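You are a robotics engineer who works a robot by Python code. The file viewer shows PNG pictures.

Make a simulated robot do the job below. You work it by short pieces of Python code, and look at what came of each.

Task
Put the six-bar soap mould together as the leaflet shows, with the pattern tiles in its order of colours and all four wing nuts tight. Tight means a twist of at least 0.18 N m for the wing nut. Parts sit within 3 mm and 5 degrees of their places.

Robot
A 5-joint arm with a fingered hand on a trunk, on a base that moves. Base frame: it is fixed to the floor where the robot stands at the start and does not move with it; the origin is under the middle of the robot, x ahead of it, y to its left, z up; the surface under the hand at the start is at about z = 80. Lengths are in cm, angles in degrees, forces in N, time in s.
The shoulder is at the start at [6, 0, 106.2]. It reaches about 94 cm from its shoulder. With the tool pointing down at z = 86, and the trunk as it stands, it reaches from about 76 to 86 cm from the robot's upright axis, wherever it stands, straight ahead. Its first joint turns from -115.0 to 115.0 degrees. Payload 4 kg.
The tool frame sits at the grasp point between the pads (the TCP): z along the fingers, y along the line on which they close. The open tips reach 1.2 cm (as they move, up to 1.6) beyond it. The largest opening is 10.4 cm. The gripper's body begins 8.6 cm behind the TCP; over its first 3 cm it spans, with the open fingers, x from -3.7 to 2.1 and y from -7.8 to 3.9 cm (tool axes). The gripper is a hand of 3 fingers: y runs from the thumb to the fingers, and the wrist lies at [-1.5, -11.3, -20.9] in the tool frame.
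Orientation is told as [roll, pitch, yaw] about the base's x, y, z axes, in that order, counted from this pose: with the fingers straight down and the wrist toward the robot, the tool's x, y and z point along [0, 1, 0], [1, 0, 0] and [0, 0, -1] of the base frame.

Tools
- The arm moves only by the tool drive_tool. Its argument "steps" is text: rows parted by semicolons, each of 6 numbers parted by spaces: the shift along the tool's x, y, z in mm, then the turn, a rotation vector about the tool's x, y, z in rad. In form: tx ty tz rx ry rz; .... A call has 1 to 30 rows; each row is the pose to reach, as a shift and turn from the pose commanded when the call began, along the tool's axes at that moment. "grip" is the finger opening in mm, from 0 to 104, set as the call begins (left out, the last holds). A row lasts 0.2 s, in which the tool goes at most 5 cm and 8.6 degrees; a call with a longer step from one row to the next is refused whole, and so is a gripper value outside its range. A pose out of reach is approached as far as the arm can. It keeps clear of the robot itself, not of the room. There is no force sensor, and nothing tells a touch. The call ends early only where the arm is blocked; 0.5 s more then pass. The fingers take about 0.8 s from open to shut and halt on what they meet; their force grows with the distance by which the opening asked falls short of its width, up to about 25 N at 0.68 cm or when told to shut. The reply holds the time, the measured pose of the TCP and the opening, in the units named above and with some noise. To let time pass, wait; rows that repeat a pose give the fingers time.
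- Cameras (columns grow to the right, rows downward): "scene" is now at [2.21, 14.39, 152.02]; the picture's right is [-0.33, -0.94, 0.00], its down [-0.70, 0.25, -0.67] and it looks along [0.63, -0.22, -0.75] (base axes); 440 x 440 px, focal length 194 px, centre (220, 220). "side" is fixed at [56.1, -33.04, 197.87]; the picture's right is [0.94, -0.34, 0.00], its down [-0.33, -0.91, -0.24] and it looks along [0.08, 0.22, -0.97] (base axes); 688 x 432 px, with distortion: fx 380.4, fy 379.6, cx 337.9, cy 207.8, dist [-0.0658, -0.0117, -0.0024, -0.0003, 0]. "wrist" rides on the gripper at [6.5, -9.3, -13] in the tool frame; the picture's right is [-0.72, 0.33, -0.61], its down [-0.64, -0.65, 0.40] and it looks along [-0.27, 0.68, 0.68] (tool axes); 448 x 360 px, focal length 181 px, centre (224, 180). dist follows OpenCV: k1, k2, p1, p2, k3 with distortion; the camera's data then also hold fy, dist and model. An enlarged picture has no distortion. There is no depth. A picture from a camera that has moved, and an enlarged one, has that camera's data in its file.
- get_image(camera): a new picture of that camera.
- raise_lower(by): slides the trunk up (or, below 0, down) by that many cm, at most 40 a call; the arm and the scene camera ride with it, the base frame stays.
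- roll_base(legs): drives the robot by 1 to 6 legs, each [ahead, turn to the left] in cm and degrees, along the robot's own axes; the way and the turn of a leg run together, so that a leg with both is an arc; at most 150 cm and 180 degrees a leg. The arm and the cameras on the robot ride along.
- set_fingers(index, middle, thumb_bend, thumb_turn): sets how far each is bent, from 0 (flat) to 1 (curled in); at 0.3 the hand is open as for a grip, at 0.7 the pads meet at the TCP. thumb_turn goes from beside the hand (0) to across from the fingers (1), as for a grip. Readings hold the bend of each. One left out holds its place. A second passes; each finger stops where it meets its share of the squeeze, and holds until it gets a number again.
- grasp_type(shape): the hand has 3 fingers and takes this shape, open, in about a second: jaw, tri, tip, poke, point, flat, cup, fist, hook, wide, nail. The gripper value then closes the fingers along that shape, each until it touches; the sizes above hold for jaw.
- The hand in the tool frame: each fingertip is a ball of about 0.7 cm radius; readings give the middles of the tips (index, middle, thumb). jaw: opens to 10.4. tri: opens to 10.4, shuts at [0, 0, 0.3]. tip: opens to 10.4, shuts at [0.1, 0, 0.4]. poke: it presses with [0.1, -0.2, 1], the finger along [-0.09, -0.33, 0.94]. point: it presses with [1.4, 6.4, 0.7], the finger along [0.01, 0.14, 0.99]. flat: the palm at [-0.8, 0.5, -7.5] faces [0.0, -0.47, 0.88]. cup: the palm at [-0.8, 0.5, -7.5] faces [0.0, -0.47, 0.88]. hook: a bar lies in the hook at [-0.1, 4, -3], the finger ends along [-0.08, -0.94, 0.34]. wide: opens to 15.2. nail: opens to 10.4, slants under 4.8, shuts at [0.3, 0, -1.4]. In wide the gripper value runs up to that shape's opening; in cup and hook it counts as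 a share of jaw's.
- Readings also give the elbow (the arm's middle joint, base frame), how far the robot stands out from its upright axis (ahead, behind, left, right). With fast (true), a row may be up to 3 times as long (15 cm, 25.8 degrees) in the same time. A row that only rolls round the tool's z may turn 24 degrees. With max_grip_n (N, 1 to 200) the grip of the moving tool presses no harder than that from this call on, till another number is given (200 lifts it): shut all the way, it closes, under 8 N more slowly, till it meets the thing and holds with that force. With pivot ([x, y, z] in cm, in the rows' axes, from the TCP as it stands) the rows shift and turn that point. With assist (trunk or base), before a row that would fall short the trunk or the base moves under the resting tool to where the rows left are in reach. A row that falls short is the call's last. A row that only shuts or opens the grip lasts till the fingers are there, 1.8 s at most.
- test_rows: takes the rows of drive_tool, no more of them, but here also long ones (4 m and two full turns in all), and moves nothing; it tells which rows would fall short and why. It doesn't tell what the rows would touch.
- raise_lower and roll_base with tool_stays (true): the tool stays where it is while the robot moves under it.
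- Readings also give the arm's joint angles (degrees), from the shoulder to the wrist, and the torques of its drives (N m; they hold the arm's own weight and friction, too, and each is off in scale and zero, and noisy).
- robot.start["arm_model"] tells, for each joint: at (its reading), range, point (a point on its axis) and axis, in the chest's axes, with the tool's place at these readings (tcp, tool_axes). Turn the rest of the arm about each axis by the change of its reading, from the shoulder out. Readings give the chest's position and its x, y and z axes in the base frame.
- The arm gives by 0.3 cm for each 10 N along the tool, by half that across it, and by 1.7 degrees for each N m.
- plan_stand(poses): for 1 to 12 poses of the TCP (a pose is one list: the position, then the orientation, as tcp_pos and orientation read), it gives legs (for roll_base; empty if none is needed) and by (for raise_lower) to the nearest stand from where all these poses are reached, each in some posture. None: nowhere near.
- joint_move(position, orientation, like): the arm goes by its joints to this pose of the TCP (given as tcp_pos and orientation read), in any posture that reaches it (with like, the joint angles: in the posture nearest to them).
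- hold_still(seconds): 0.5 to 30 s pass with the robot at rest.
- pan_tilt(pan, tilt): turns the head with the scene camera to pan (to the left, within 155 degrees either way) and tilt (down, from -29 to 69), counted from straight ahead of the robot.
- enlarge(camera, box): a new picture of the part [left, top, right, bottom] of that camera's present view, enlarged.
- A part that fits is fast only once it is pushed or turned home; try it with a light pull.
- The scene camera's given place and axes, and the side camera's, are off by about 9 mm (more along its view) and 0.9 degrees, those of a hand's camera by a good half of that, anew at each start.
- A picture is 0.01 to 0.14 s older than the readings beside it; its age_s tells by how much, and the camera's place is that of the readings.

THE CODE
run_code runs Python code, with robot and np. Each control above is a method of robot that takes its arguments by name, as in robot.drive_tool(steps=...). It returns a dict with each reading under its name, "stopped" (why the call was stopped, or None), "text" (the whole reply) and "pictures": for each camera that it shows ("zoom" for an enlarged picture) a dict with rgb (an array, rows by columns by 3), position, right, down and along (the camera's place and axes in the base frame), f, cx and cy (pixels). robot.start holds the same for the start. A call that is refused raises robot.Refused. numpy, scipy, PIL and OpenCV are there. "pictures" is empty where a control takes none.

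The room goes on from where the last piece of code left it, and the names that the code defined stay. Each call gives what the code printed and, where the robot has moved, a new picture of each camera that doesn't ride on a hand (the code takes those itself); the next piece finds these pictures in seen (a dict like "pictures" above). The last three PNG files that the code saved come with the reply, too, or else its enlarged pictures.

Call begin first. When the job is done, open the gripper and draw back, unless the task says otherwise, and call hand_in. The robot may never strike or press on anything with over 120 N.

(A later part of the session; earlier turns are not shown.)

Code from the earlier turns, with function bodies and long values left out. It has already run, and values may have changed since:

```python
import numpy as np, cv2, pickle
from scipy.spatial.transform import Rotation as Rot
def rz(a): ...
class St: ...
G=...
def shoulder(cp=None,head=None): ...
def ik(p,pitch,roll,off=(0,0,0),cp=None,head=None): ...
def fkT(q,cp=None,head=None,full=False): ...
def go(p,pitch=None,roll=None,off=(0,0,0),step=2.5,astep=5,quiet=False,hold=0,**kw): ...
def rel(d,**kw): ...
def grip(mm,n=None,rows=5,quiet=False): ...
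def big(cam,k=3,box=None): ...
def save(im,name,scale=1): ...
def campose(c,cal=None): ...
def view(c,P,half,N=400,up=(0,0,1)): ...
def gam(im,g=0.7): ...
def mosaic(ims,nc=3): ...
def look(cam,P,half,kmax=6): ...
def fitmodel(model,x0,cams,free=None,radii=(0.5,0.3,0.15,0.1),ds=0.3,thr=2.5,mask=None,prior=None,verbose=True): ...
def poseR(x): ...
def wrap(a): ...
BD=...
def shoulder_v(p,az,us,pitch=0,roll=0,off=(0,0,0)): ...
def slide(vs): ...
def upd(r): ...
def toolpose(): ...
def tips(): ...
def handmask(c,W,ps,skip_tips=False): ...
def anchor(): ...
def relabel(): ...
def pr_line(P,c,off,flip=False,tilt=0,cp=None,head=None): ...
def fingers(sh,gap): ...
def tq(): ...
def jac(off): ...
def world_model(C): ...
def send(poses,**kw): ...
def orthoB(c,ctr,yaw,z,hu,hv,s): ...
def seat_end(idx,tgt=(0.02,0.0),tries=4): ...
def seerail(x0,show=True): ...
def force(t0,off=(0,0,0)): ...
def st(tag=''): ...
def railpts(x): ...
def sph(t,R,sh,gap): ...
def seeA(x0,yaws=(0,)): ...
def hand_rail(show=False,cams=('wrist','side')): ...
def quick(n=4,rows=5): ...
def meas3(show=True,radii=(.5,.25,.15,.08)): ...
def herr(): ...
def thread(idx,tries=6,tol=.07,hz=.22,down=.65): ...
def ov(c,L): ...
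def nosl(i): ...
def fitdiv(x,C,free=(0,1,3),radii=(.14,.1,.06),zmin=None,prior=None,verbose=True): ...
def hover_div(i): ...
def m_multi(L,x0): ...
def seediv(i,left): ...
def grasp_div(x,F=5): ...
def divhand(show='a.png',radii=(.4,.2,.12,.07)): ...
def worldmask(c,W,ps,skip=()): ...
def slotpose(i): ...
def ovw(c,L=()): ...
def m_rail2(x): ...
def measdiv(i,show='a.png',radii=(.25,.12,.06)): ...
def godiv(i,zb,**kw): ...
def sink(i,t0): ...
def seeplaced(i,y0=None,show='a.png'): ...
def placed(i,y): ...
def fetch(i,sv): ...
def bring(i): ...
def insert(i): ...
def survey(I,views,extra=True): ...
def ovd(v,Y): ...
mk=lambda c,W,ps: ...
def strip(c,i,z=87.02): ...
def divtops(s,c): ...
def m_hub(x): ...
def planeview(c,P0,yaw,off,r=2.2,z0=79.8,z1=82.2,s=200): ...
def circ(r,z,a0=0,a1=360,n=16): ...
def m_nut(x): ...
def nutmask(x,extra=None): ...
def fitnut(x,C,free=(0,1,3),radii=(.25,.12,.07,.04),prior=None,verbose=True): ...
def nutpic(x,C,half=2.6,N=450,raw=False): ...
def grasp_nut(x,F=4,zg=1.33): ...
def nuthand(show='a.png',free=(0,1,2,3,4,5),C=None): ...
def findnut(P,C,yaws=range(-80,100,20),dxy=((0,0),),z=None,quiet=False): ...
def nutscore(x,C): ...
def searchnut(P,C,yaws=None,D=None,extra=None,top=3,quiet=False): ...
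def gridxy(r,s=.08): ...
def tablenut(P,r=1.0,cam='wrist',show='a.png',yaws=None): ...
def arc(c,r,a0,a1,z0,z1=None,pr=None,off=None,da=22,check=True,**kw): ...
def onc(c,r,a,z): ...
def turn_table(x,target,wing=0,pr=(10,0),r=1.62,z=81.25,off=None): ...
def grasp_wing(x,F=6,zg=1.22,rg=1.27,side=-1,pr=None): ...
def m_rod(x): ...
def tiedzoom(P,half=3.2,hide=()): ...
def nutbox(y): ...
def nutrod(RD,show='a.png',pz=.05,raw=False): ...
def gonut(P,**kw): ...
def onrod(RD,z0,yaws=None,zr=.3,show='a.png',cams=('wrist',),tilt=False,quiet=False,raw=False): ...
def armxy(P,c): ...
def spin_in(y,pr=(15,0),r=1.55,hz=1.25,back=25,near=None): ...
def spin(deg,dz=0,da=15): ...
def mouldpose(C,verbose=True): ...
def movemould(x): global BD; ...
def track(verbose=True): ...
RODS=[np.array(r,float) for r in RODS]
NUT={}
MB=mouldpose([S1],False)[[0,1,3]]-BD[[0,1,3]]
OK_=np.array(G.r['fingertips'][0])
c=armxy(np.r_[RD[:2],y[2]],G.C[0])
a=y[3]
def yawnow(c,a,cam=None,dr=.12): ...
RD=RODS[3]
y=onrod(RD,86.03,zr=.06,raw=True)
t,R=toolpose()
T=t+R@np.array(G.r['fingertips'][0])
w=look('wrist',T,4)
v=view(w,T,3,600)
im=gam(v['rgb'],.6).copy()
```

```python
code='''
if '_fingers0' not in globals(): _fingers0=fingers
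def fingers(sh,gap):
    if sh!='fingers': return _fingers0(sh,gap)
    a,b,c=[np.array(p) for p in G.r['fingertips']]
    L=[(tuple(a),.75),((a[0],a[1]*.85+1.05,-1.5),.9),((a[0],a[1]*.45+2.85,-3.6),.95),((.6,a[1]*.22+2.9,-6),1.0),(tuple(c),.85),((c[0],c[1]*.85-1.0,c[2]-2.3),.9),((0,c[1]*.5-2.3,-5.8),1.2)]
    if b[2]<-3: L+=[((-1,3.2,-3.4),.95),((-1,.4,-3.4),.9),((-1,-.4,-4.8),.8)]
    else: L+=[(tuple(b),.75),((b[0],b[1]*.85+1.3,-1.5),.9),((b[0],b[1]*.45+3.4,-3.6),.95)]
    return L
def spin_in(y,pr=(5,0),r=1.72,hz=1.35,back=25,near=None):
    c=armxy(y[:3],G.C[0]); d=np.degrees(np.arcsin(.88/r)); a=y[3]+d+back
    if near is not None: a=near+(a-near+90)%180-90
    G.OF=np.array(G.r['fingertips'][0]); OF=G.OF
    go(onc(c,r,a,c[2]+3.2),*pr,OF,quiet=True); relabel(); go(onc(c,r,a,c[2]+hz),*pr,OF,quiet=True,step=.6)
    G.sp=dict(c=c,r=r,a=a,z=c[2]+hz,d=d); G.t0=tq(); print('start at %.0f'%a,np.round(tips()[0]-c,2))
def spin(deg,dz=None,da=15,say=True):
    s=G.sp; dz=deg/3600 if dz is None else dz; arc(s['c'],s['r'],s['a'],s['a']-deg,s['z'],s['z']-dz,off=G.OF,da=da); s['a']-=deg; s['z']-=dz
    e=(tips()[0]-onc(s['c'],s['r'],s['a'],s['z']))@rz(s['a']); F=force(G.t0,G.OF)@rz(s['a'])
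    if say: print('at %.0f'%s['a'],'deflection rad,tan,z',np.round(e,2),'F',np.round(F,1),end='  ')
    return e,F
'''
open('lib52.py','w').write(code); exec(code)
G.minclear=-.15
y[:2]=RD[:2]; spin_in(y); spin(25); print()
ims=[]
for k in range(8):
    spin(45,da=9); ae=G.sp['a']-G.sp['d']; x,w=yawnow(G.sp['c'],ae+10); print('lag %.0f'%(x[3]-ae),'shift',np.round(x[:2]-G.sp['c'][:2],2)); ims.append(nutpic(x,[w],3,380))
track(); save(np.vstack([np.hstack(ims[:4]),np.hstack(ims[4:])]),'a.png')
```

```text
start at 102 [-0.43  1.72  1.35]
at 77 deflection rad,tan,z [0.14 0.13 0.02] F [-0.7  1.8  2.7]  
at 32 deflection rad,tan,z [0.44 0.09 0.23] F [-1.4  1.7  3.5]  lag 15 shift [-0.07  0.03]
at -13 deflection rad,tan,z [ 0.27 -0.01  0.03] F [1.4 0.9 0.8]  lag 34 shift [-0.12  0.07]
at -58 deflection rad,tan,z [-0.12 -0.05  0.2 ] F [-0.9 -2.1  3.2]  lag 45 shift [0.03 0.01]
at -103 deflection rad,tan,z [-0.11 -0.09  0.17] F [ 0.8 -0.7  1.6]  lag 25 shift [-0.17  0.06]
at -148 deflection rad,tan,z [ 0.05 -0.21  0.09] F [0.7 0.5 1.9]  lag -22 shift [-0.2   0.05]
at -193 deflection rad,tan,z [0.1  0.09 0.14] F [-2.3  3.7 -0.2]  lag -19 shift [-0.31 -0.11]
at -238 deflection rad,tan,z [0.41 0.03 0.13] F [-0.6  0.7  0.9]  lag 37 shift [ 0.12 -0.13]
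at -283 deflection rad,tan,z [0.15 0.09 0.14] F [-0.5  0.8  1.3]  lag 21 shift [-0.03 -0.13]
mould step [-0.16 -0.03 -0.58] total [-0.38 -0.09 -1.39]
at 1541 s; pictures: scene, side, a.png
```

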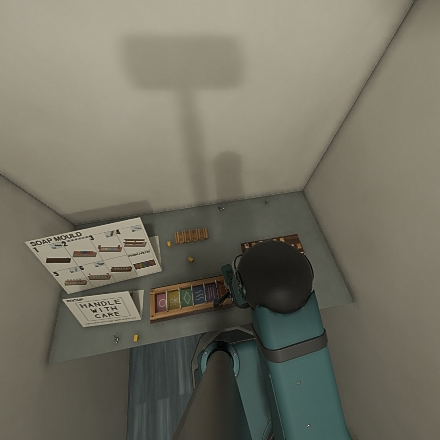

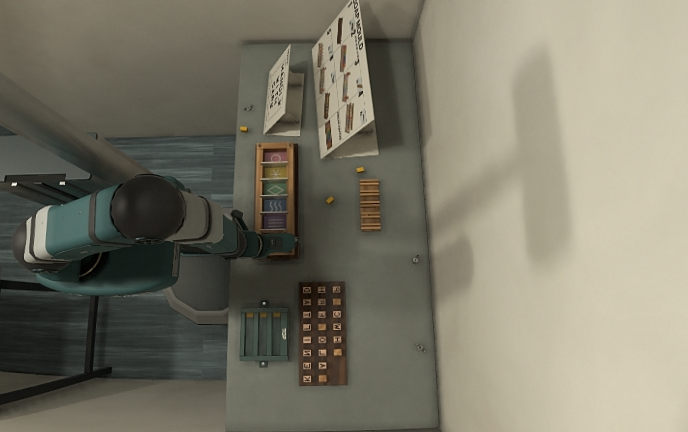

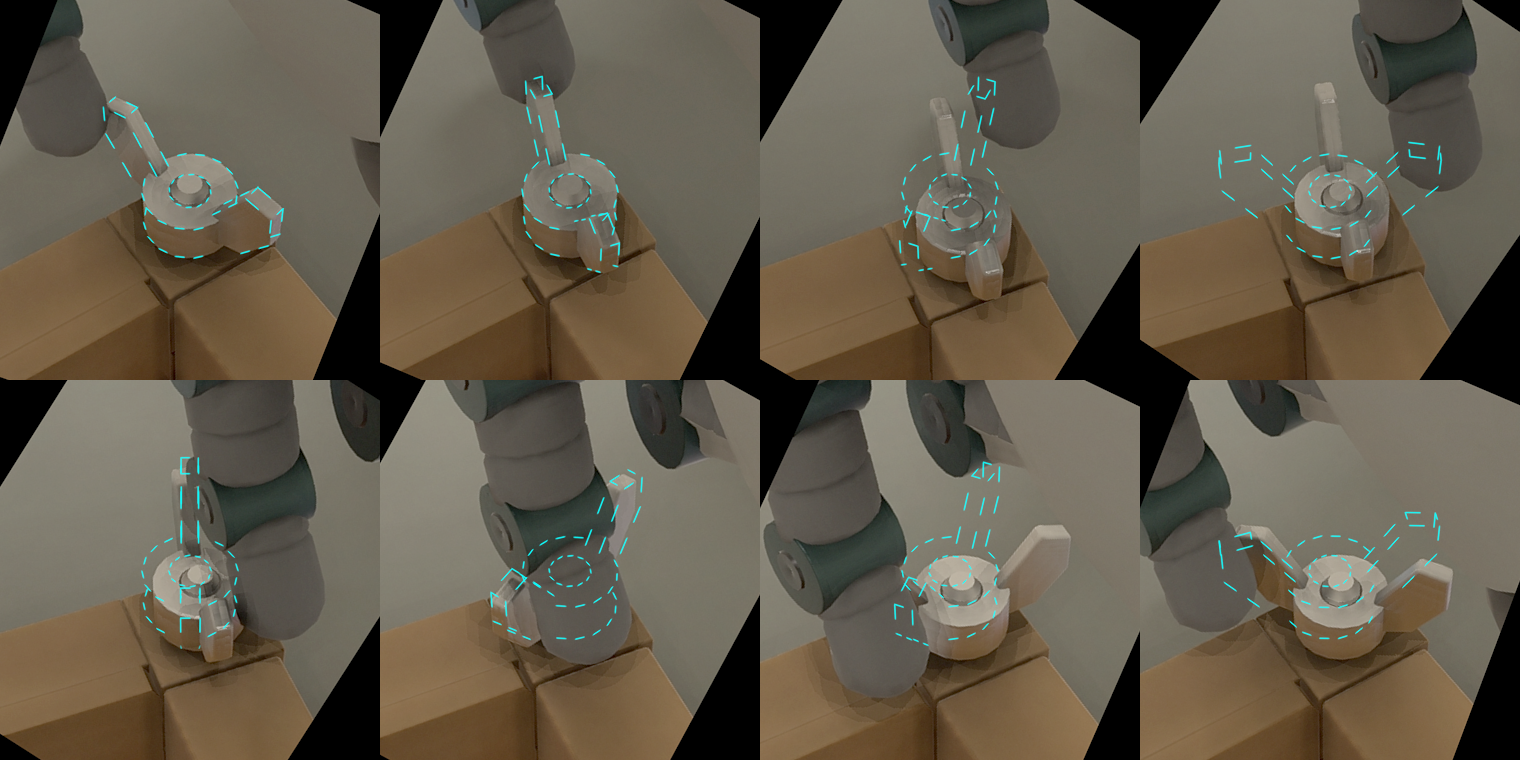

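```python
spin(-15,0,say=False); rel([0,0,2.5],step=.7,quiet=True); RD=RODS[3]
go(RD+[1.2,0,2.0],5,0,G.OF,quiet=True)
y=onrod(RD,85.95,zr=.12,show=None); print(G.r['fingertips'][0]); y[:2]=RD[:2]
spin_in(y,r=1.45,hz=1.45,back=15); a=y[3]; ims=[]
for k in range(14):
    e,F=spin(12,da=6,say=False); x,w=yawnow(G.sp['c'],a-8); a=x[3]; T=(tips()[0]-x[:3])@rz(a)
    print('cmd %.0f'%G.sp['a'],'wing %.1f'%a,'ball in wing frame',np.round(T,2),'defl',np.round(e,2),'F',np.round(F,1),'shift',np.round(x[:2]-G.sp['c'][:2],2))
    if k%2: ims.append(nutpic(x,[w],3,380))
    if T[0]>1.8: break
track(); save(mosaic([dict(rgb=i) for i in ims],4),'a.png')
```

```text
tie wrist [-0.06 -0.05 -0.06  0.23]
search: score 3.55, best other yaw 2.08
nut: foot over wall 0.37 yaw 42.3 off [-0.03 -0.02] tilt  1543.6
[0.66, 2.59, 0.4]
start at 95 [-0.08  1.44  1.45]
cmd 83 wing 38.1 ball in wing frame [1.15 0.95 1.45] defl [0.08 0.05 0.01] F [0.7 1.9 1.7] shift [-0.18  0.06]
cmd 71 wing 29.1 ball in wing frame [1.01 0.85 1.5 ] defl [-0.13  0.01  0.05] F [1.4 1.1 2.1] shift [-0.04  0.01]
cmd 59 wing 22.7 ball in wing frame [1.42 0.88 1.51] defl [ 0.16 -0.08  0.07] F [0.7 1.2 1.8] shift [-0.07 -0.02]
cmd 47 wing 18.7 ball in wing frame [2.15 0.68 1.36] defl [ 0.71 -0.31 -0.08] F [-0.2  0.8  1. ] shift [-0.11  0.02]
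mould step [-0.  0. -0.] total [-0.38 -0.08 -1.39]
at 1549 s; pictures: scene, side, a.png
```

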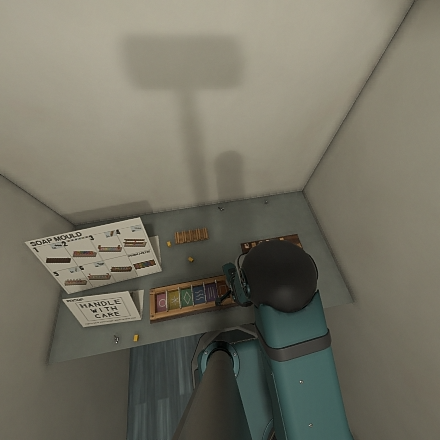

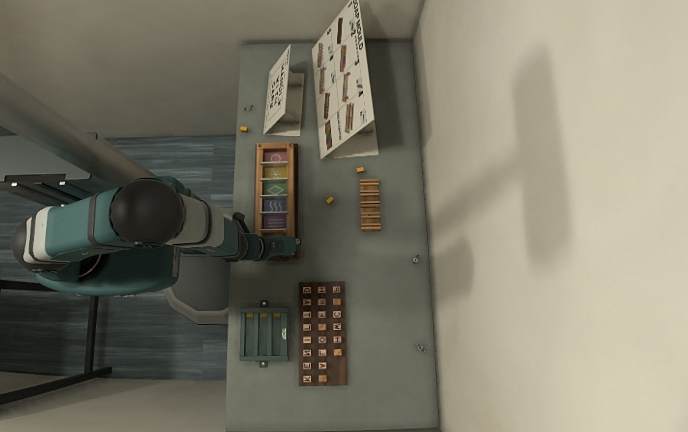

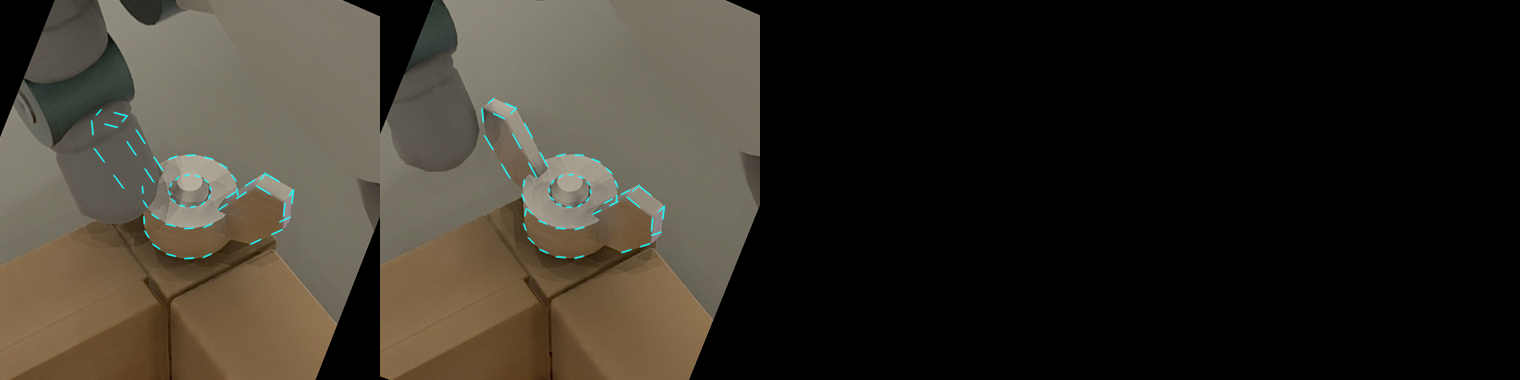

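```python
rel([0,0,3],step=.7,quiet=True); go(RD+[1.2,0,2.5],5,0,G.OF,quiet=True)
y=onrod(RD,85.95,zr=.12,show=None); y[:2]=RD[:2]; CT=G.C[0]
rel([0,0,1],quiet=True); upd(robot.grasp_type(shape='poke')); send([G.cmd]*6); print(G.r['fingertips'])
G.r['fingertips'][0]=[.22,-.02,.29]
spin_in(y,pr=(0,0),r=1.5,hz=1.42,back=20); spin(20); print()
for k in range(8): spin(45,da=9); print(G.r['fingertips'][0])
ae=G.sp['a']-G.sp['d']; spin(-15,0,say=False); rel([0,0,3],step=.7,quiet=True)
go(RD+[-3,-4,3.5],0,0,quiet=True); track(); RD=RODS[3]
y=onrod(RD,85.85,zr=.18,raw=False); print('expected',(ae+90)%180-90)
```

```text
tie wrist [-0.02 -0.09 -0.14  0.22]
search: score 3.28, best other yaw 1.67
nut: foot over wall 0.38 yaw 11.5 off [-0.03 -0.  ] tilt  1551.2
[[0.24, 0.02, 0.3], [-0.89, -0.37, -4.81], [0.61, -0.3, -4.13]]
start at 67 [0.71 1.48 1.43]
at 47 deflection rad,tan,z [ 0.04  0.01 -0.04] F [ 1.2 -0.5 -2.3]  
at 2 deflection rad,tan,z [ 0.11  0.13 -0.09] F [-1.1  2.3  1.4]  [0.18, 0.11, 0.33]
at -43 deflection rad,tan,z [ 0.05  0.23 -0.09] F [-0.   2.2  0.5]  [0.18, 0.11, 0.33]
at -88 deflection rad,tan,z [-0.06  0.42 -0.14] F [-1.2  4.  -2.5]  [0.2, 0.27, 0.39]
at -133 deflection rad,tan,z [-0.16  0.18  0.02] F [-0.6  2.8 -0.8]  [0.16, 0.02, 0.33]
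at -178 deflection rad,tan,z [ 0.13 -0.03 -0.  ] F [-0.3  2.  -0. ]  [0.21, -0.14, 0.28]
at -223 deflection rad,tan,z [-0.31 -0.39 -0.15] F [0.5 2.1 0.2]  [0.21, 0.39, 0.44]
at -268 deflection rad,tan,z [ 0.08 -0.36 -0.15] F [0.3 2.6 1.6]  [0.18, 0.28, 0.42]
at -313 deflection rad,tan,z [ 0.3  -0.28 -0.11] F [0.  2.3 0.4]  [0.11, 0.37, 0.43]
mould step [-0.    0.   -0.01] total [-0.38 -0.08 -1.4 ]
 tie wrist [ 0.13 -0.1  -0.06  0.07]
search: score 3.36, best other yaw 1.44
nut: foot over wall 0.27 yaw 15.2 off [-0.04 -0.02] tilt  1572.5
expected 11.460866376974309
at 1572 s; pictures: scene, side, a.png
```

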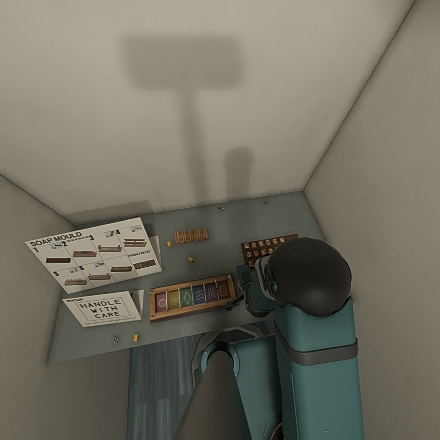

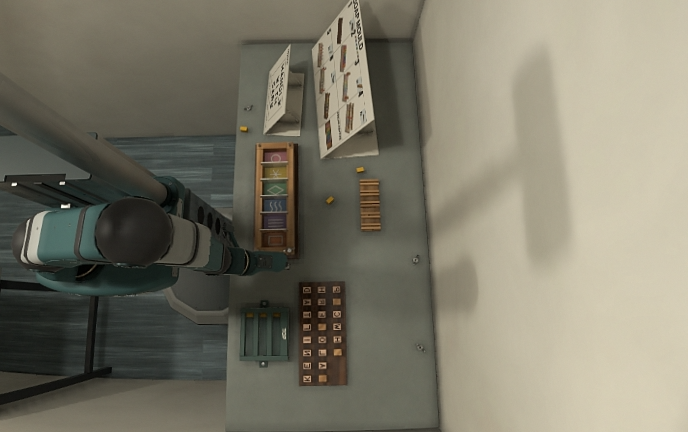

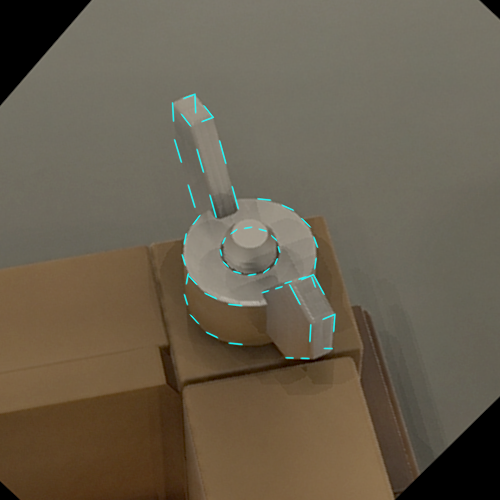

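```python
code='''
OK_=np.array([.2,.08,.33])
def spin_in(y,pr=(0,0),r=1.5,hz=1.42,back=20,near=None):
    c=armxy(np.r_[G.RD[:2],y[2]],G.C[0]); d=np.degrees(np.arcsin(.88/r)); a=y[3]+d+back
    if near is not None: a=near+(a-near+90)%180-90
    G.OF=OF=OK_
    go(onc(c,r,a,c[2]+3.2),*pr,OF,quiet=True); relabel(); go(onc(c,r,a,c[2]+hz),*pr,OF,quiet=True,step=.6)
    G.sp=dict(c=c,r=r,a=a,z=c[2]+hz,d=d); G.t0=tq(); print('start at %.0f'%a,np.round(tips()[0]-c,2)); spin(back,0,say=False); G.turned=0
def shifted(j):
    s=big('side',6,(235,135,310,275)); E,B=world_model(campose(s)[0]); E=[e for e in E if min(e[0][2],e[1][2])>3.4]; x0=np.r_[BD[:3],BD[3],0,0]
    x=fitmodel(lambda x:(E,B,poseR(x),x[:3]),x0,[s],free=[0,1,3],radii=(.3,.12,.08),thr=1.5,mask=handmask,verbose=False,ds=.4); x[[0,1,3]]-=MB
    return (x[:3]+rz(x[3]-BD[3])@(RODS[j]-BD[:3])-RODS[j])[:2]
def spin_until(j,steps,tol=.06):
    d0=shifted(j)
    for dg in steps:
        e,F=spin(dg,da=9 if dg>20 else 5,say=False); G.turned+=dg; d=shifted(j)-d0
        print('%d:%.0f F%.1f,%.1f d%.2f'%(G.turned,(G.sp['a']-G.sp['d']+90)%180-90,F[1],F[0],np.hypot(*d)),end=' | ')
        if np.hypot(*d)>tol or F[1]>6: print('STOP',np.round(d,2)); return True
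    print(); return False
def spin_out(j,show='a.png',z0=None):
    ae=G.sp['a']-G.sp['d']; z0=z0 or max(85.62,G.sp['z']-1.42); spin(-18,0,say=False); rel([0,0,3],step=.7,quiet=True)
    go(RODS[j]+[-1.5,-3.5,3.5],0,0,quiet=True); track(); G.RD=RODS[j]
    y=onrod(G.RD,z0,zr=.18,show=show); print('expected %.0f'%((ae+90)%180-90)); NUT[j]=y; return y
'''
open('lib53.py','w').write(code); exec(code)
G.RD=RODS[3]; spin_in(y); st=spin_until(3,[90]*5+[30]*6)
y=spin_out(3)
```

```text
start at 71 [0.46 1.38 1.46]
90:-75 F2.0,-0.1 d0.00 | 180:15 F3.4,-1.2 d0.00 | 270:-75 F1.5,0.1 d0.00 | 360:15 F1.5,1.1 d0.00 | 450:-75 F0.9,0.3 d0.00 | 480:75 F4.2,-0.0 d0.00 | 510:45 F4.0,-1.3 d0.00 | 540:15 F3.2,-1.0 d0.00 | 570:-15 F1.9,-0.5 d0.00 | 600:-45 F1.8,0.7 d0.00 | 630:-75 F2.0,1.4 d0.00 | 
mould step [-0. -0. -0.] total [-0.38 -0.08 -1.41]
 tie wrist [ 0.04 -0.1  -0.06  0.12]
search: score 3.86, best other yaw 1.68
nut: foot over wall 0.07 yaw -78.8 off [-0.02 -0.01] tilt  1599.2
expected -75
at 1599 s; pictures: scene, side, a.png
```

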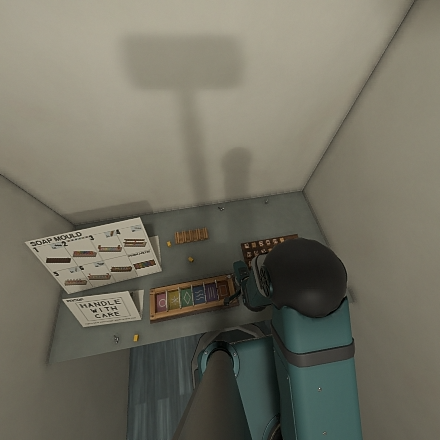

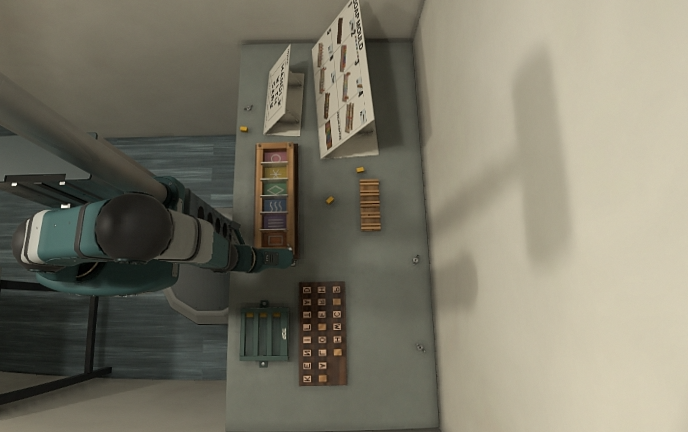

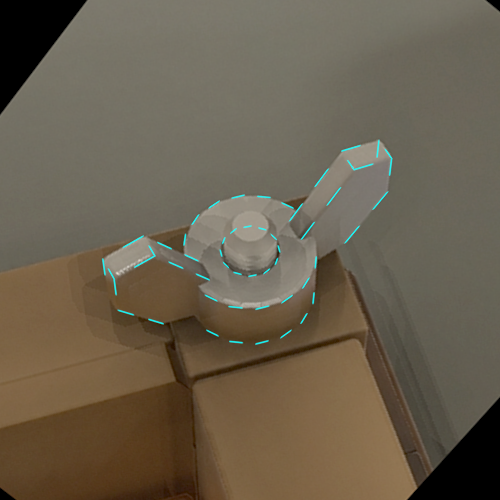

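```python
spin_in(y); st=spin_until(3,[15]*32)
y=spin_out(3)
```

```text
start at -23 [ 1.46 -0.48  1.6 ]
15:86 F2.9,0.1 d0.00 | 30:71 F5.4,0.7 d0.00 | 45:56 F8.2,-0.7 d0.10 | STOP [-0.1  -0.02]
mould step [-0.1  -0.   -0.47] total [-0.48 -0.08 -1.88]
 tie wrist [ 0.02 -0.14  0.    0.17]
search: score 3.68, best other yaw 1.74
nut: foot over wall 0.03 yaw 70.4 off [-0.   -0.01] tilt  1608.4
expected 56
at 1608 s; pictures: scene, side, a.png
```

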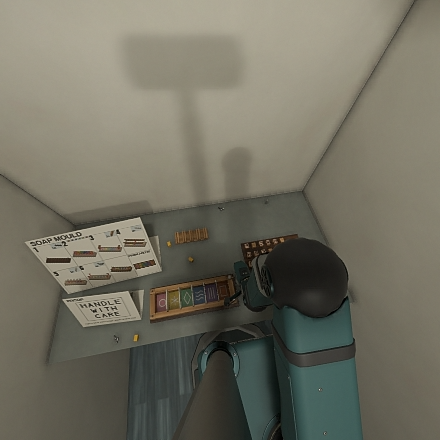

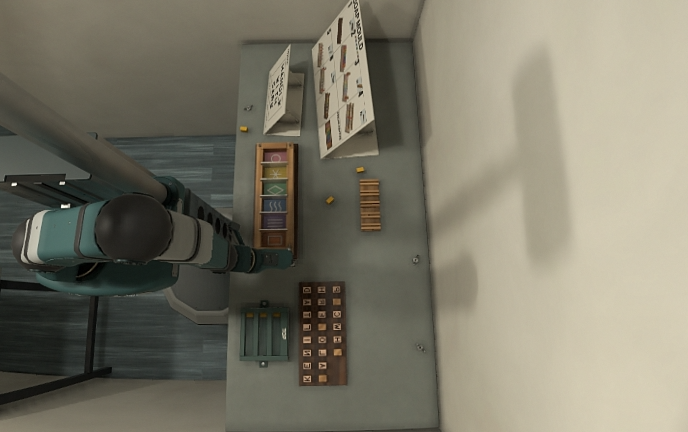

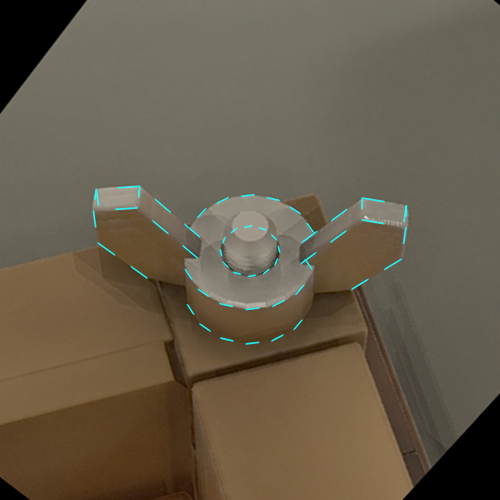

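```python
go([60,-3,98],0,0,quiet=True); upd(robot.grasp_type(shape='jaw')); grip(50,25)
def setf(n=3,**kw):
    last=None
    for k in range(n):
        upd(robot.set_fingers(**kw)); 
    print(kw,G.r['bend'],G.r['fingertips'])
for tt in(1.0,.85,.7,.55):
    for tb in(.55,.7):
        setf(2,index=.3,middle=.3,thumb_bend=tb,thumb_turn=tt)
```

```text
grip 4.96 [0.51, 0.51, 0.51, 1.0] [[0.62, 3.23, 0.38], [-1.12, 3.17, 0.35], [0.11, -3.35, 0.24]]
{'index': 0.3, 'middle': 0.3, 'thumb_bend': 0.55, 'thumb_turn': 1.0} [0.31, 0.3, 0.49, 1.0] [[0.64, 5.61, 0.43], [-1.13, 5.95, 0.33], [-0.01, -2.82, 0.33]]
{'index': 0.3, 'middle': 0.3, 'thumb_bend': 0.7, 'thumb_turn': 1.0} [0.31, 0.3, 0.71, 1.0] [[0.64, 5.61, 0.43], [-1.13, 5.95, 0.33], [0.07, -0.64, 0.26]]
{'index': 0.3, 'middle': 0.3, 'thumb_bend': 0.55, 'thumb_turn': 0.85} [0.31, 0.3, 0.47, 0.89] [[0.64, 5.61, 0.43], [-1.13, 5.95, 0.33], [2.11, -2.91, 0.28]]
{'index': 0.3, 'middle': 0.3, 'thumb_bend': 0.7, 'thumb_turn': 0.85} [0.31, 0.3, 0.71, 0.91] [[0.64, 5.61, 0.43], [-1.13, 5.95, 0.33], [1.93, -0.97, 0.29]]
{'index': 0.3, 'middle': 0.3, 'thumb_bend': 0.55, 'thumb_turn': 0.7} [0.31, 0.3, 0.51, 0.74] [[0.64, 5.61, 0.43], [-1.13, 5.95, 0.33], [4.01, -2.94, -0.28]]
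{'index': 0.3, 'middle': 0.3, 'thumb_bend': 0.7, 'thumb_turn': 0.7} [0.31, 0.3, 0.71, 0.76] [[0.64, 5.61, 0.43], [-1.13, 5.95, 0.33], [3.7, -0.93, -0.16]]
{'index': 0.3, 'middle': 0.3, 'thumb_bend': 0.55, 'thumb_turn': 0.55} [0.31, 0.3, 0.48, 0.59] [[0.64, 5.61, 0.43], [-1.13, 5.95, 0.33], [5.9, -2.66, -1.16]]
{'index': 0.3, 'middle': 0.3, 'thumb_bend': 0.7, 'thumb_turn': 0.55} [0.31, 0.3, 0.33, 0.46] [[0.64, 5.61, 0.43], [-1.13, 5.95, 0.33], [5.74, -1.57, -0.77]]
at 1629 s; pictures: scene, side
```

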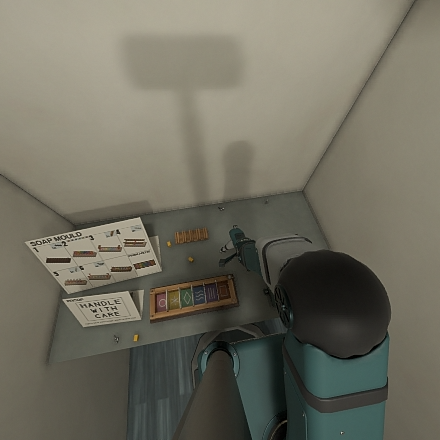

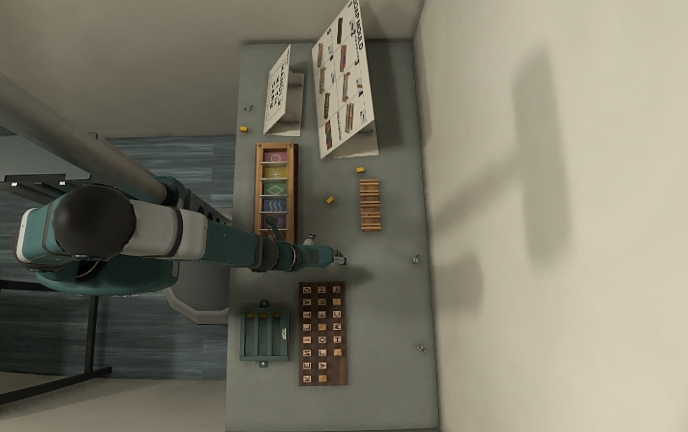

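```python
code='''
def fork(tt=.867,m=.6,tb=.6,n=3):
    for k in range(n): upd(robot.set_fingers(index=.3,middle=m,thumb_bend=tb,thumb_turn=tt))
    for k in range(4):
        a=np.array(G.r['fingertips']); send([G.cmd]*3)
        if abs(np.array(G.r['fingertips'])-a).max()<.05: break
    print(G.r['bend'],G.r['fingertips'])
def wingframe(y,c):
    """middle and thumb tips: along their wings, off the wings' planes, over the foot"""
    T=(tips()[1:]-c)@rz(y[3]); T[:,:2]*=np.sign(T[:,:1]); return np.round(T,2).tolist()
def fork_down(j,y,theta=95,hz=1.2):
    c=armxy(np.r_[RODS[j][:2],85.62],G.C[0]); F=np.array(G.r['fingertips']); off=np.array([(F[1,0]+F[2,0])/2,(F[1,1]+F[2,1])/2*.5,(F[1,2]+F[2,2])/2]); G.OF=off; G.c=c
    cl=wrap(y[3]-theta); cl=(cl+90)%180-90; pi,ro,psi=pr_line(c+[0,0,hz],cl,off); print('closing line %.0f psi %.1f L %.2f'%(cl,psi,F[2,0]-F[1,0]))
    go(c+[0,0,4],pi,ro,off,quiet=True); relabel(); go(c+[0,0,2.6],pi,ro,off,quiet=True,step=.7); relabel(); print(wingframe(y,c)); t0=tq()
    go(c+[0,0,hz],pi,ro,off,quiet=True,step=.35); print(wingframe(y,c),np.round(force(t0,off),1)); G.t0=tq()
'''
open('lib54.py','w').write(code); exec(code)
fork(); y=NUT[3]
sv=shoulder_v(RODS[3],y[3]-95,shoulder()[0],0,0,[.3,0,.3]); print(sv)
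go([58,-12,98],0,0,quiet=True); slide(sv); anchor()
go(RODS[3]+[0,-1.5,4.5],0,0,quiet=True); y=onrod(RODS[3],85.64,zr=.06,show='b.png'); print(G.r['fingertips'])
fork_down(3,y)
w=look('wrist',G.c+[0,0,1],4); save(nutpic(np.r_[G.c,y[3],0,0],[w],3.5,600,raw=True),'a.png')
```

```text
[0.31, 0.6, 0.54, 0.9] [[0.64, 5.61, 0.43], [-1.09, 1.95, 0.39], [1.76, -2.29, 0.3]]
18.283661968485507
base [  8.26  24.06 128.06] head -90.1 shoulder [  8.25  18.06 128.06]
 tie wrist [ 0.05 -0.08 -0.03  0.03]
search: score 2.68, best other yaw 1.40
nut: foot over wall 0.04 yaw 70.5 off [-0. -0.] tilt  1638.3
[[0.64, 5.61, 0.43], [-1.09, 1.95, 0.39], [1.76, -2.29, 0.3]]
closing line -25 psi -0.1 L 2.85
[[1.57, 1.88, 2.53], [1.64, 2.1, 2.65]]
[[1.58, 1.97, 1.22], [1.63, 2.0, 1.32]] [ 1.3 -0.5 -2.2]
at 1641 s; pictures: scene, side, b.png, a.png
```

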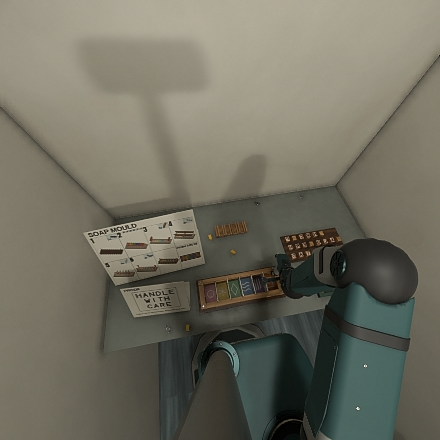

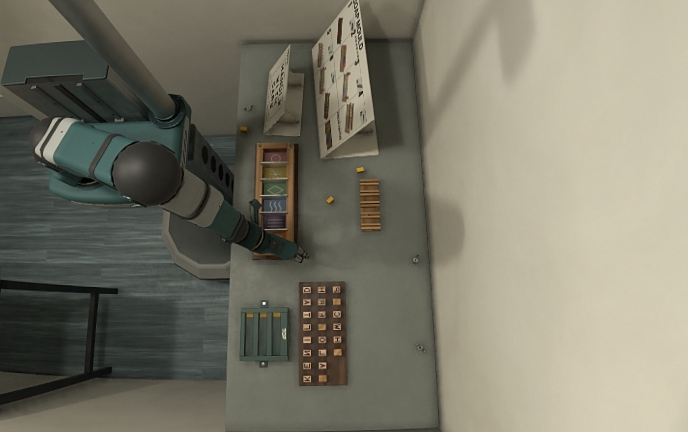

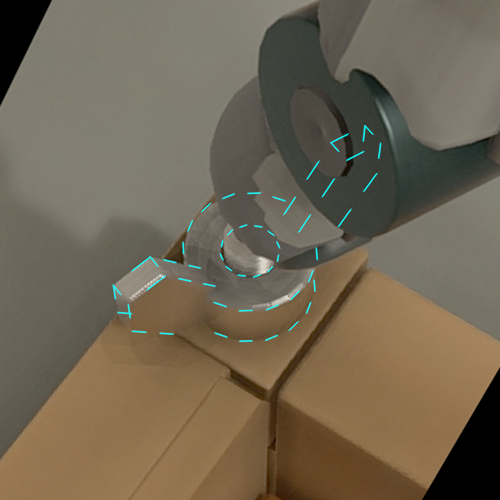

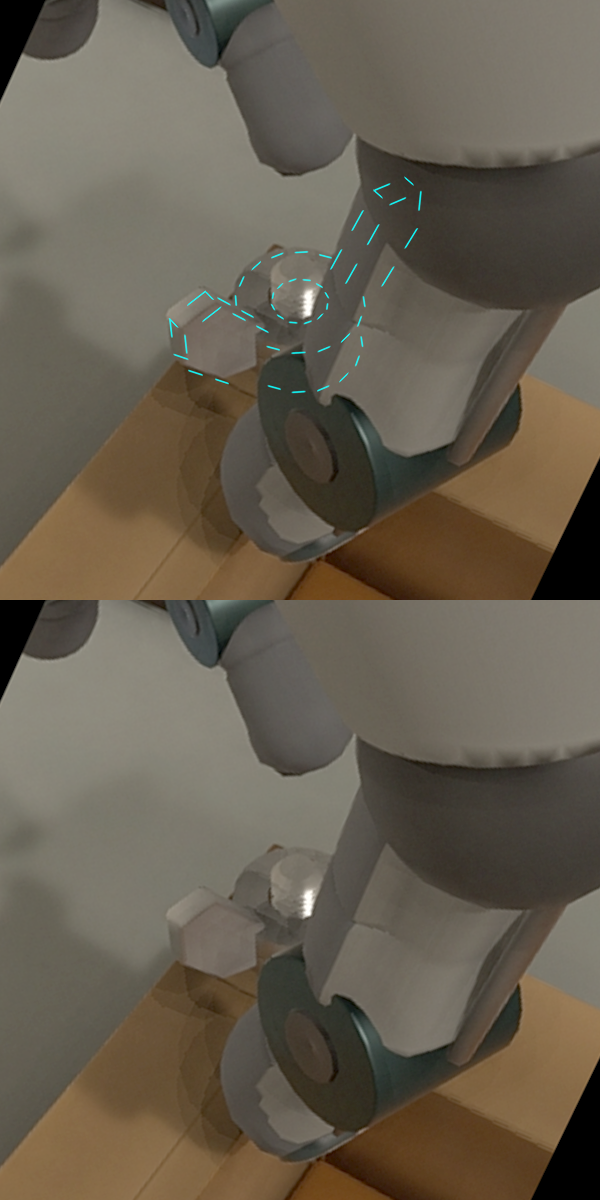

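```python
pi,ro,psi=pr_line(G.c+[0,0,1.2],-20,G.OF); go(G.c+[0,0,1.2],pi,ro,G.OF,quiet=True); G.t0=tq()
def squeeze(j,F,y,m=.82,tb=.82,n=3,ims=None):
    send([G.cmd],max_grip_n=F); d0=shifted(j)
    for k in range(n):
        upd(robot.set_fingers(middle=m,thumb_bend=tb)); 
        print('F%d'%F,G.r['bend'],G.r['fingertips'][1:],'dtq',np.round(tq()-G.t0,2).tolist())
    x,w=yawnow(G.c,y[3]-15,dr=.12); d=shifted(j)-d0
    print('  yaw %.1f'%x[3],'tips',wingframe(x,x[:3]),'mould',np.round(d,2))
    if ims is not None: ims.append(nutpic(x,[w],3.2,480,raw=True))
    return x
ims=[]; x=squeeze(3,8,y,ims=ims); save(np.hstack(ims),'a.png')
```

```text
F8 [0.31, 0.72, 0.76, 0.92] [[-1.02, 0.56, -0.23], [1.83, -0.5, -0.14]] dtq [-0.69, -0.75, -2.67, -0.71, 0.09]
F8 [0.31, 0.73, 0.76, 0.92] [[-1.06, 0.42, -0.38], [1.86, -0.23, -0.03]] dtq [-0.37, -1.21, -2.49, -0.74, 0.13]
F8 [0.31, 0.73, 0.78, 0.92] [[-1.0, 0.25, -0.45], [1.9, 0.05, -0.21]] dtq [-0.22, -1.36, -2.48, -0.86, 0.12]
  yaw 45.8 tips [[1.03, 0.71, 1.94], [1.51, 0.66, 1.55]] mould [0. 0.]
at 1646 s; pictures: scene, side, a.png
```

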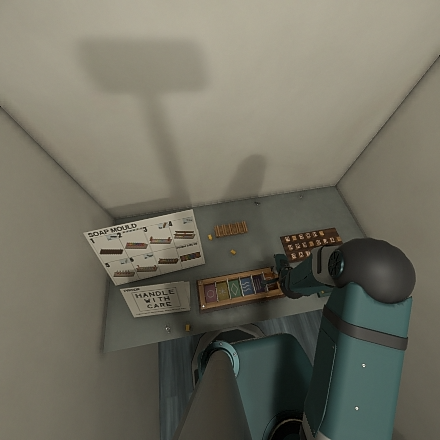

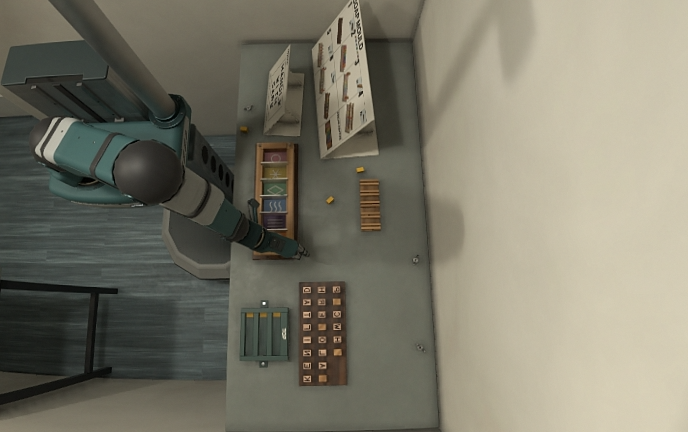

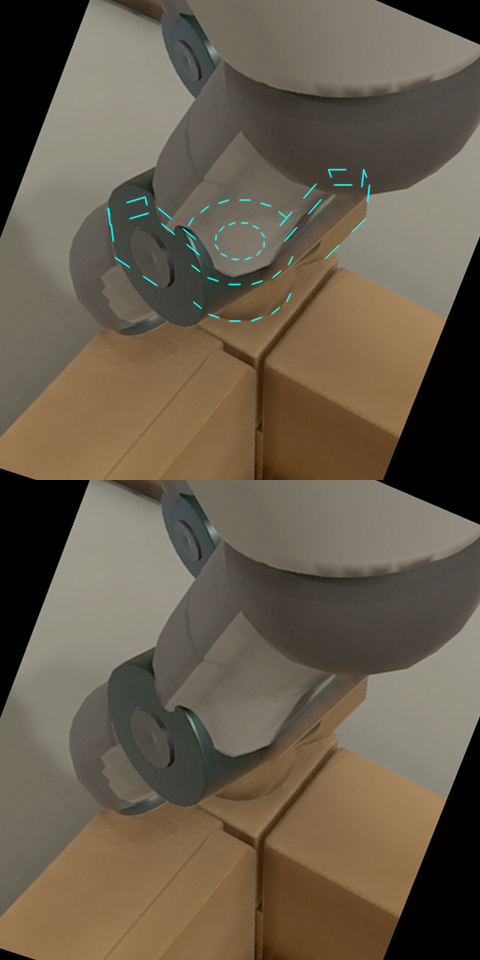

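```python
send([G.cmd],max_grip_n=20); fork(m=.6,tb=.6,n=2)
x,w=yawnow(G.c,46,dr=.12); print(x,wingframe(x,x[:3])); save(nutpic(x,[w],3.2,480,raw=True),'a.png')
```

```text
[0.31, 0.6, 0.55, 0.91] [[0.64, 5.61, 0.43], [-1.1, 2.04, 0.26], [1.84, -2.24, 0.32]]
[50.6   0.76 85.65 86.34  0.    0.  ] [[1.89, 1.66, 1.43], [2.13, 1.62, 1.22]]
at 1649 s; pictures: scene, side, a.png
```

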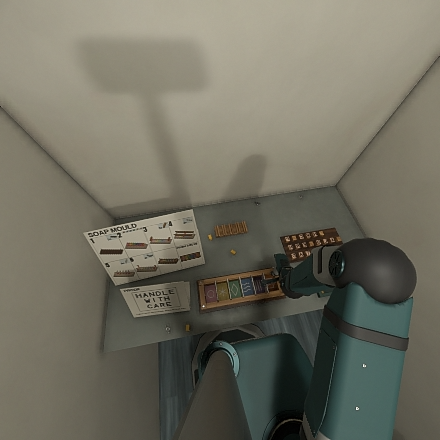

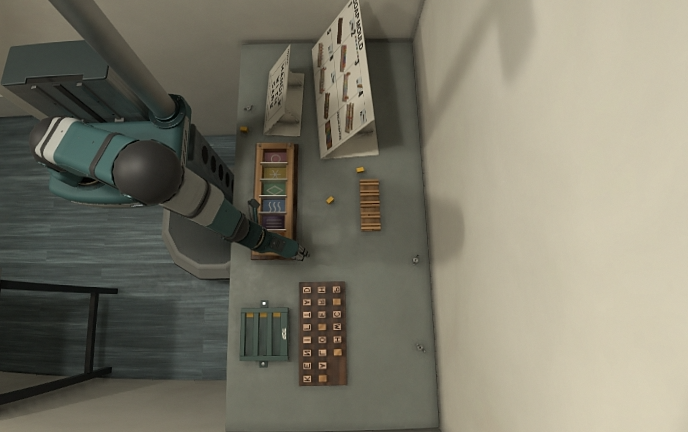

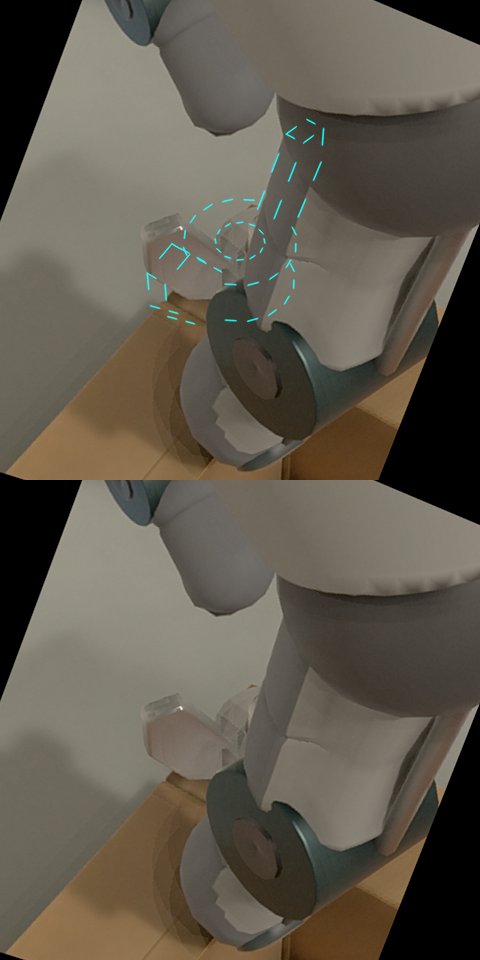

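```python
code='''
def peek(j,show='a.png',yaws=None,side=False):
    rel([0,0,3.3],step=.8,quiet=True); az=ik(RODS[j],0,0)[3]
    go(RODS[j]+rz(az)@np.array([-1,-4.2,3.8]),0,0,quiet=True); track(); G.RD=RODS[j]
    y=onrod(G.RD,85.65,yaws,zr=.06,show=show); NUT[j]=y; return y
'''
open('lib55.py','w').write(code); exec(code)
y=peek(3)
```

```text
mould step [-0.24 -0.09 -0.81] total [-0.72 -0.17 -2.69]
 tie wrist [-0.01 -0.07 -0.1   0.  ]
search: score 2.48, best other yaw 1.59
nut: foot over wall 0.03 yaw 52.1 off [ 0.   -0.02] tilt  1651.7
at 1652 s; pictures: scene, side, a.png
```

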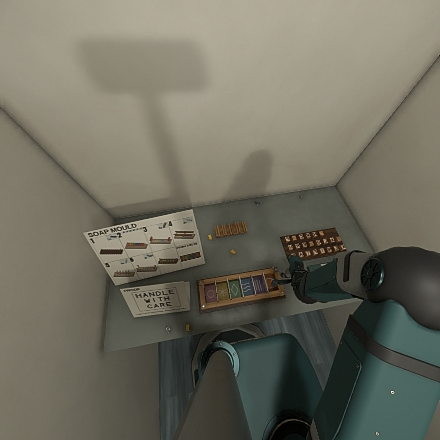

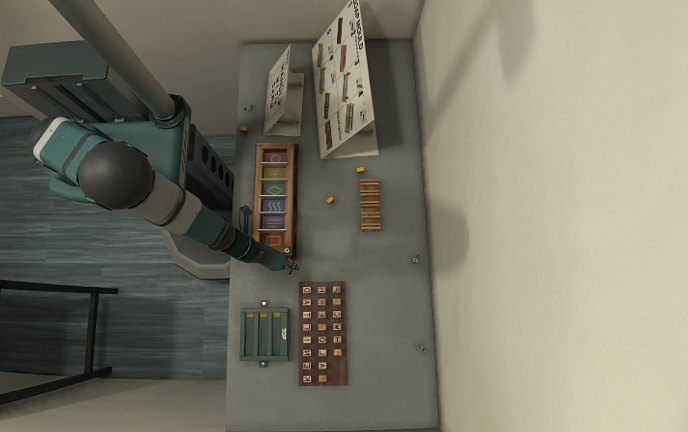

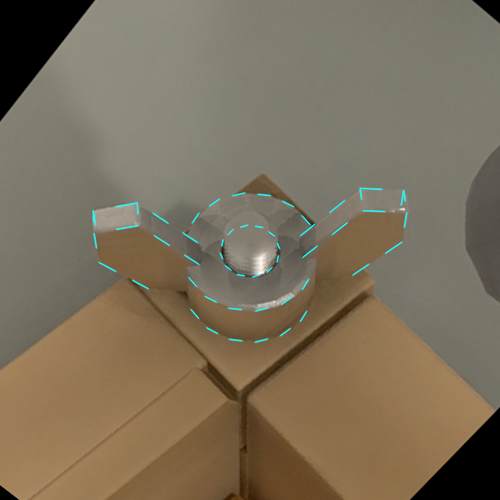

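```python
go(RODS[3]+[0,0,8],0,0,G.OF,quiet=True); P=G.cmd[0]+G.cmd[1]@G.OF
def tqs(n=4):
    L=[]
    for k in range(n): send([G.cmd]); L.append(tq())
    return np.mean(L,0),np.std(L,0)
for ro in(3,6,3,0,-3,0,.5,0,-.5):
    go(P,0,ro,G.OF,quiet=True,astep=1.5); a=tq(); m,s_=tqs(3); print(ro,np.round(a,2).tolist(),np.round(m,2).tolist(),np.round(s_,2).tolist())
print(robot.start['arm_model'] if False else '')
```

```text
3 [0.33, -13.34, -4.0, -0.6, 0.01] [0.06, -13.06, -3.75, -0.66, -0.03] [0.03, 0.1, 0.03, 0.02, 0.0]
6 [-0.07, -13.29, -3.41, -0.65, 0.01] [0.1, -12.97, -3.7, -0.66, -0.04] [0.01, 0.08, 0.01, 0.0, 0.01]
3 [0.34, -12.49, -3.69, -0.74, -0.06] [0.05, -12.92, -3.78, -0.65, -0.01] [0.04, 0.15, 0.11, 0.01, 0.02]
0 [0.11, -12.61, -3.42, -0.71, -0.05] [0.1, -12.93, -3.78, -0.64, -0.02] [0.02, 0.09, 0.02, 0.01, 0.0]
-3 [0.06, -12.7, -4.1, -0.59, -0.02] [0.07, -12.95, -3.78, -0.66, -0.01] [0.02, 0.07, 0.03, 0.02, 0.02]
0 [0.12, -12.72, -3.24, -0.67, -0.06] [0.08, -12.98, -3.79, -0.62, -0.03] [0.01, 0.1, 0.01, 0.01, 0.0]
0.5 [0.41, -12.51, -4.0, -0.61, -0.05] [0.06, -12.92, -3.7, -0.66, -0.02] [0.02, 0.03, 0.03, 0.01, 0.01]
0 [-0.13, -12.66, -4.06, -0.7, 0.03] [0.05, -12.96, -3.71, -0.64, -0.01] [0.02, 0.11, 0.03, 0.01, 0.02]
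-0.5 [0.15, -12.74, -4.14, -0.62, -0.01] [0.11, -12.94, -3.72, -0.66, -0.02] [0.02, 0.05, 0.05, 0.02, 0.01]
at 1668 s; pictures: scene, side
```

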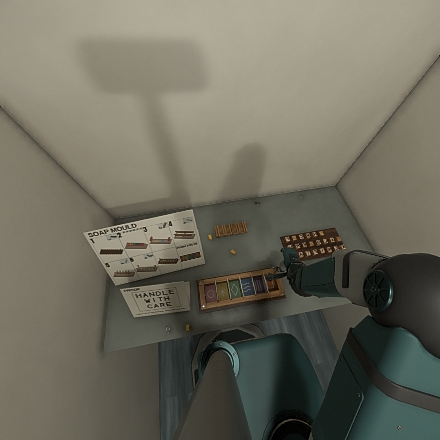

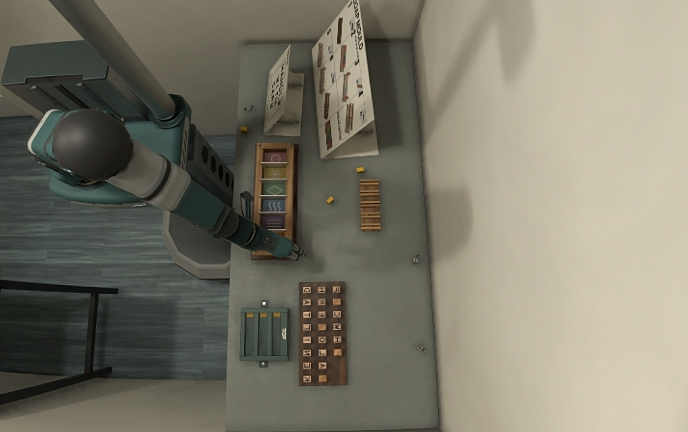

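```python
code='''
def tqs(n=3,wait=1):
    if wait: send([G.cmd]*wait)
    L=[]
    for k in range(n): send([G.cmd]); L.append(tq())
    return np.mean(L,0)
def jac6(P):
    """rows: force u,v,z and moment u,v,z at the point P"""
    q=G.q.astype(float); t,R=fkT(q); off=R.T@(np.array(P)-toolpose()[0]); J=np.zeros((6,5)); J[:3]=jac(off)
    for i in range(5):
        d=np.zeros(5); d[i]=.1; J[3:,i]=Rot.from_matrix(fkT(q+d)[1]@fkT(q-d)[1].T).as_rotvec()/np.radians(.2)
    return J
def wrench(dt,P):
    """what the hand puts on the nut: force, and clockwise twist"""
    J=jac6(P); w=1/np.array([.03,.09,.05,.02,.012]); A=np.vstack([J.T*w[:,None],np.c_[np.zeros((2,3)),np.eye(2)/.03,np.zeros(2)]]); x=np.linalg.lstsq(A,np.r_[dt*w,0,0],rcond=None)[0]
    return x[:3],-x[5],x[3:5]
def gauge(tag=''):
    dt=tqs()-G.t0; F,T,M=wrench(dt,G.c+[0,0,1.3]); az=ik(G.c,0,0)[3]; Fl=F@rz(az); T_=tips()[1:]-G.c
    print(tag,'twist %.3f'%T,'F fwd,left,up',np.round(Fl,1),'tips',np.round(T_@rz(az),2).tolist(),'dtq',np.round(dt,2).tolist()); return F,T
'''
open('lib56.py','w').write(code); exec(code)
sv=shoulder_v(RODS[3],y[3]-88,shoulder()[0],0,0,[.3,0,.3]); print(sv)
go([56,-14,97],0,0,quiet=True); slide(sv); anchor(); go(RODS[3]+[0,-1.5,6],0,0,quiet=True); y=peek(3,None)
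send([G.cmd],max_grip_n=8); fork_down(3,y,theta=88,hz=1.05); G.t0=tqs(); gauge('free')
for k in range(3):
    upd(robot.set_fingers(middle=.8,thumb_bend=.8)); F,T=gauge('F8')
print(shifted(3))
```

```text
28.742990041307657
base [  8.09  34.6  127.94] head -90.0 shoulder [  8.09  28.6  127.94]
mould step [-0.    0.   -0.01] total [-0.72 -0.17 -2.7 ]
 tie wrist [ 0.02 -0.06 -0.05  0.01]
search: score 2.72, best other yaw 1.47
nut: foot over wall 0.05 yaw 51.9 off [0. 0.] tilt  1675.6
closing line -36 psi -0.4 L 2.94
[[1.36, 2.04, 2.59], [1.41, 2.34, 2.56]]
[[1.37, 2.19, 1.08], [1.41, 2.19, 1.05]] [-0.8  1.2  1.9]
free twist -0.018 F fwd,left,up [ 0.2 -0.1 -0.2] tips [[2.13, -1.49, 1.1], [-2.11, 1.5, 1.06]] dtq [0.02, 0.02, -0.06, 0.01, -0.02]
F8 twist 0.094 F fwd,left,up [ 4.9  1.8 -1. ] tips [[0.53, -1.34, 1.78], [-0.41, 1.48, 1.37]] dtq [-0.73, -1.6, -2.6, -0.75, 0.2]
F8 twist 0.106 F fwd,left,up [ 5.2  1.6 -0.9] tips [[0.38, -1.31, 1.67], [-0.37, 1.49, 1.26]] dtq [-0.63, -1.74, -2.73, -0.78, 0.21]
F8 twist 0.086 F fwd,left,up [ 5.1  1.2 -0.5] tips [[0.25, -1.37, 1.79], [-0.31, 1.41, 1.29]] dtq [-0.43, -1.93, -2.8, -0.82, 0.18]
[ 0.02 -0.  ]
at 1688 s; pictures: scene, side, 3491_zoom.png, 3492_zoom.png, 3493_zoom.png
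```

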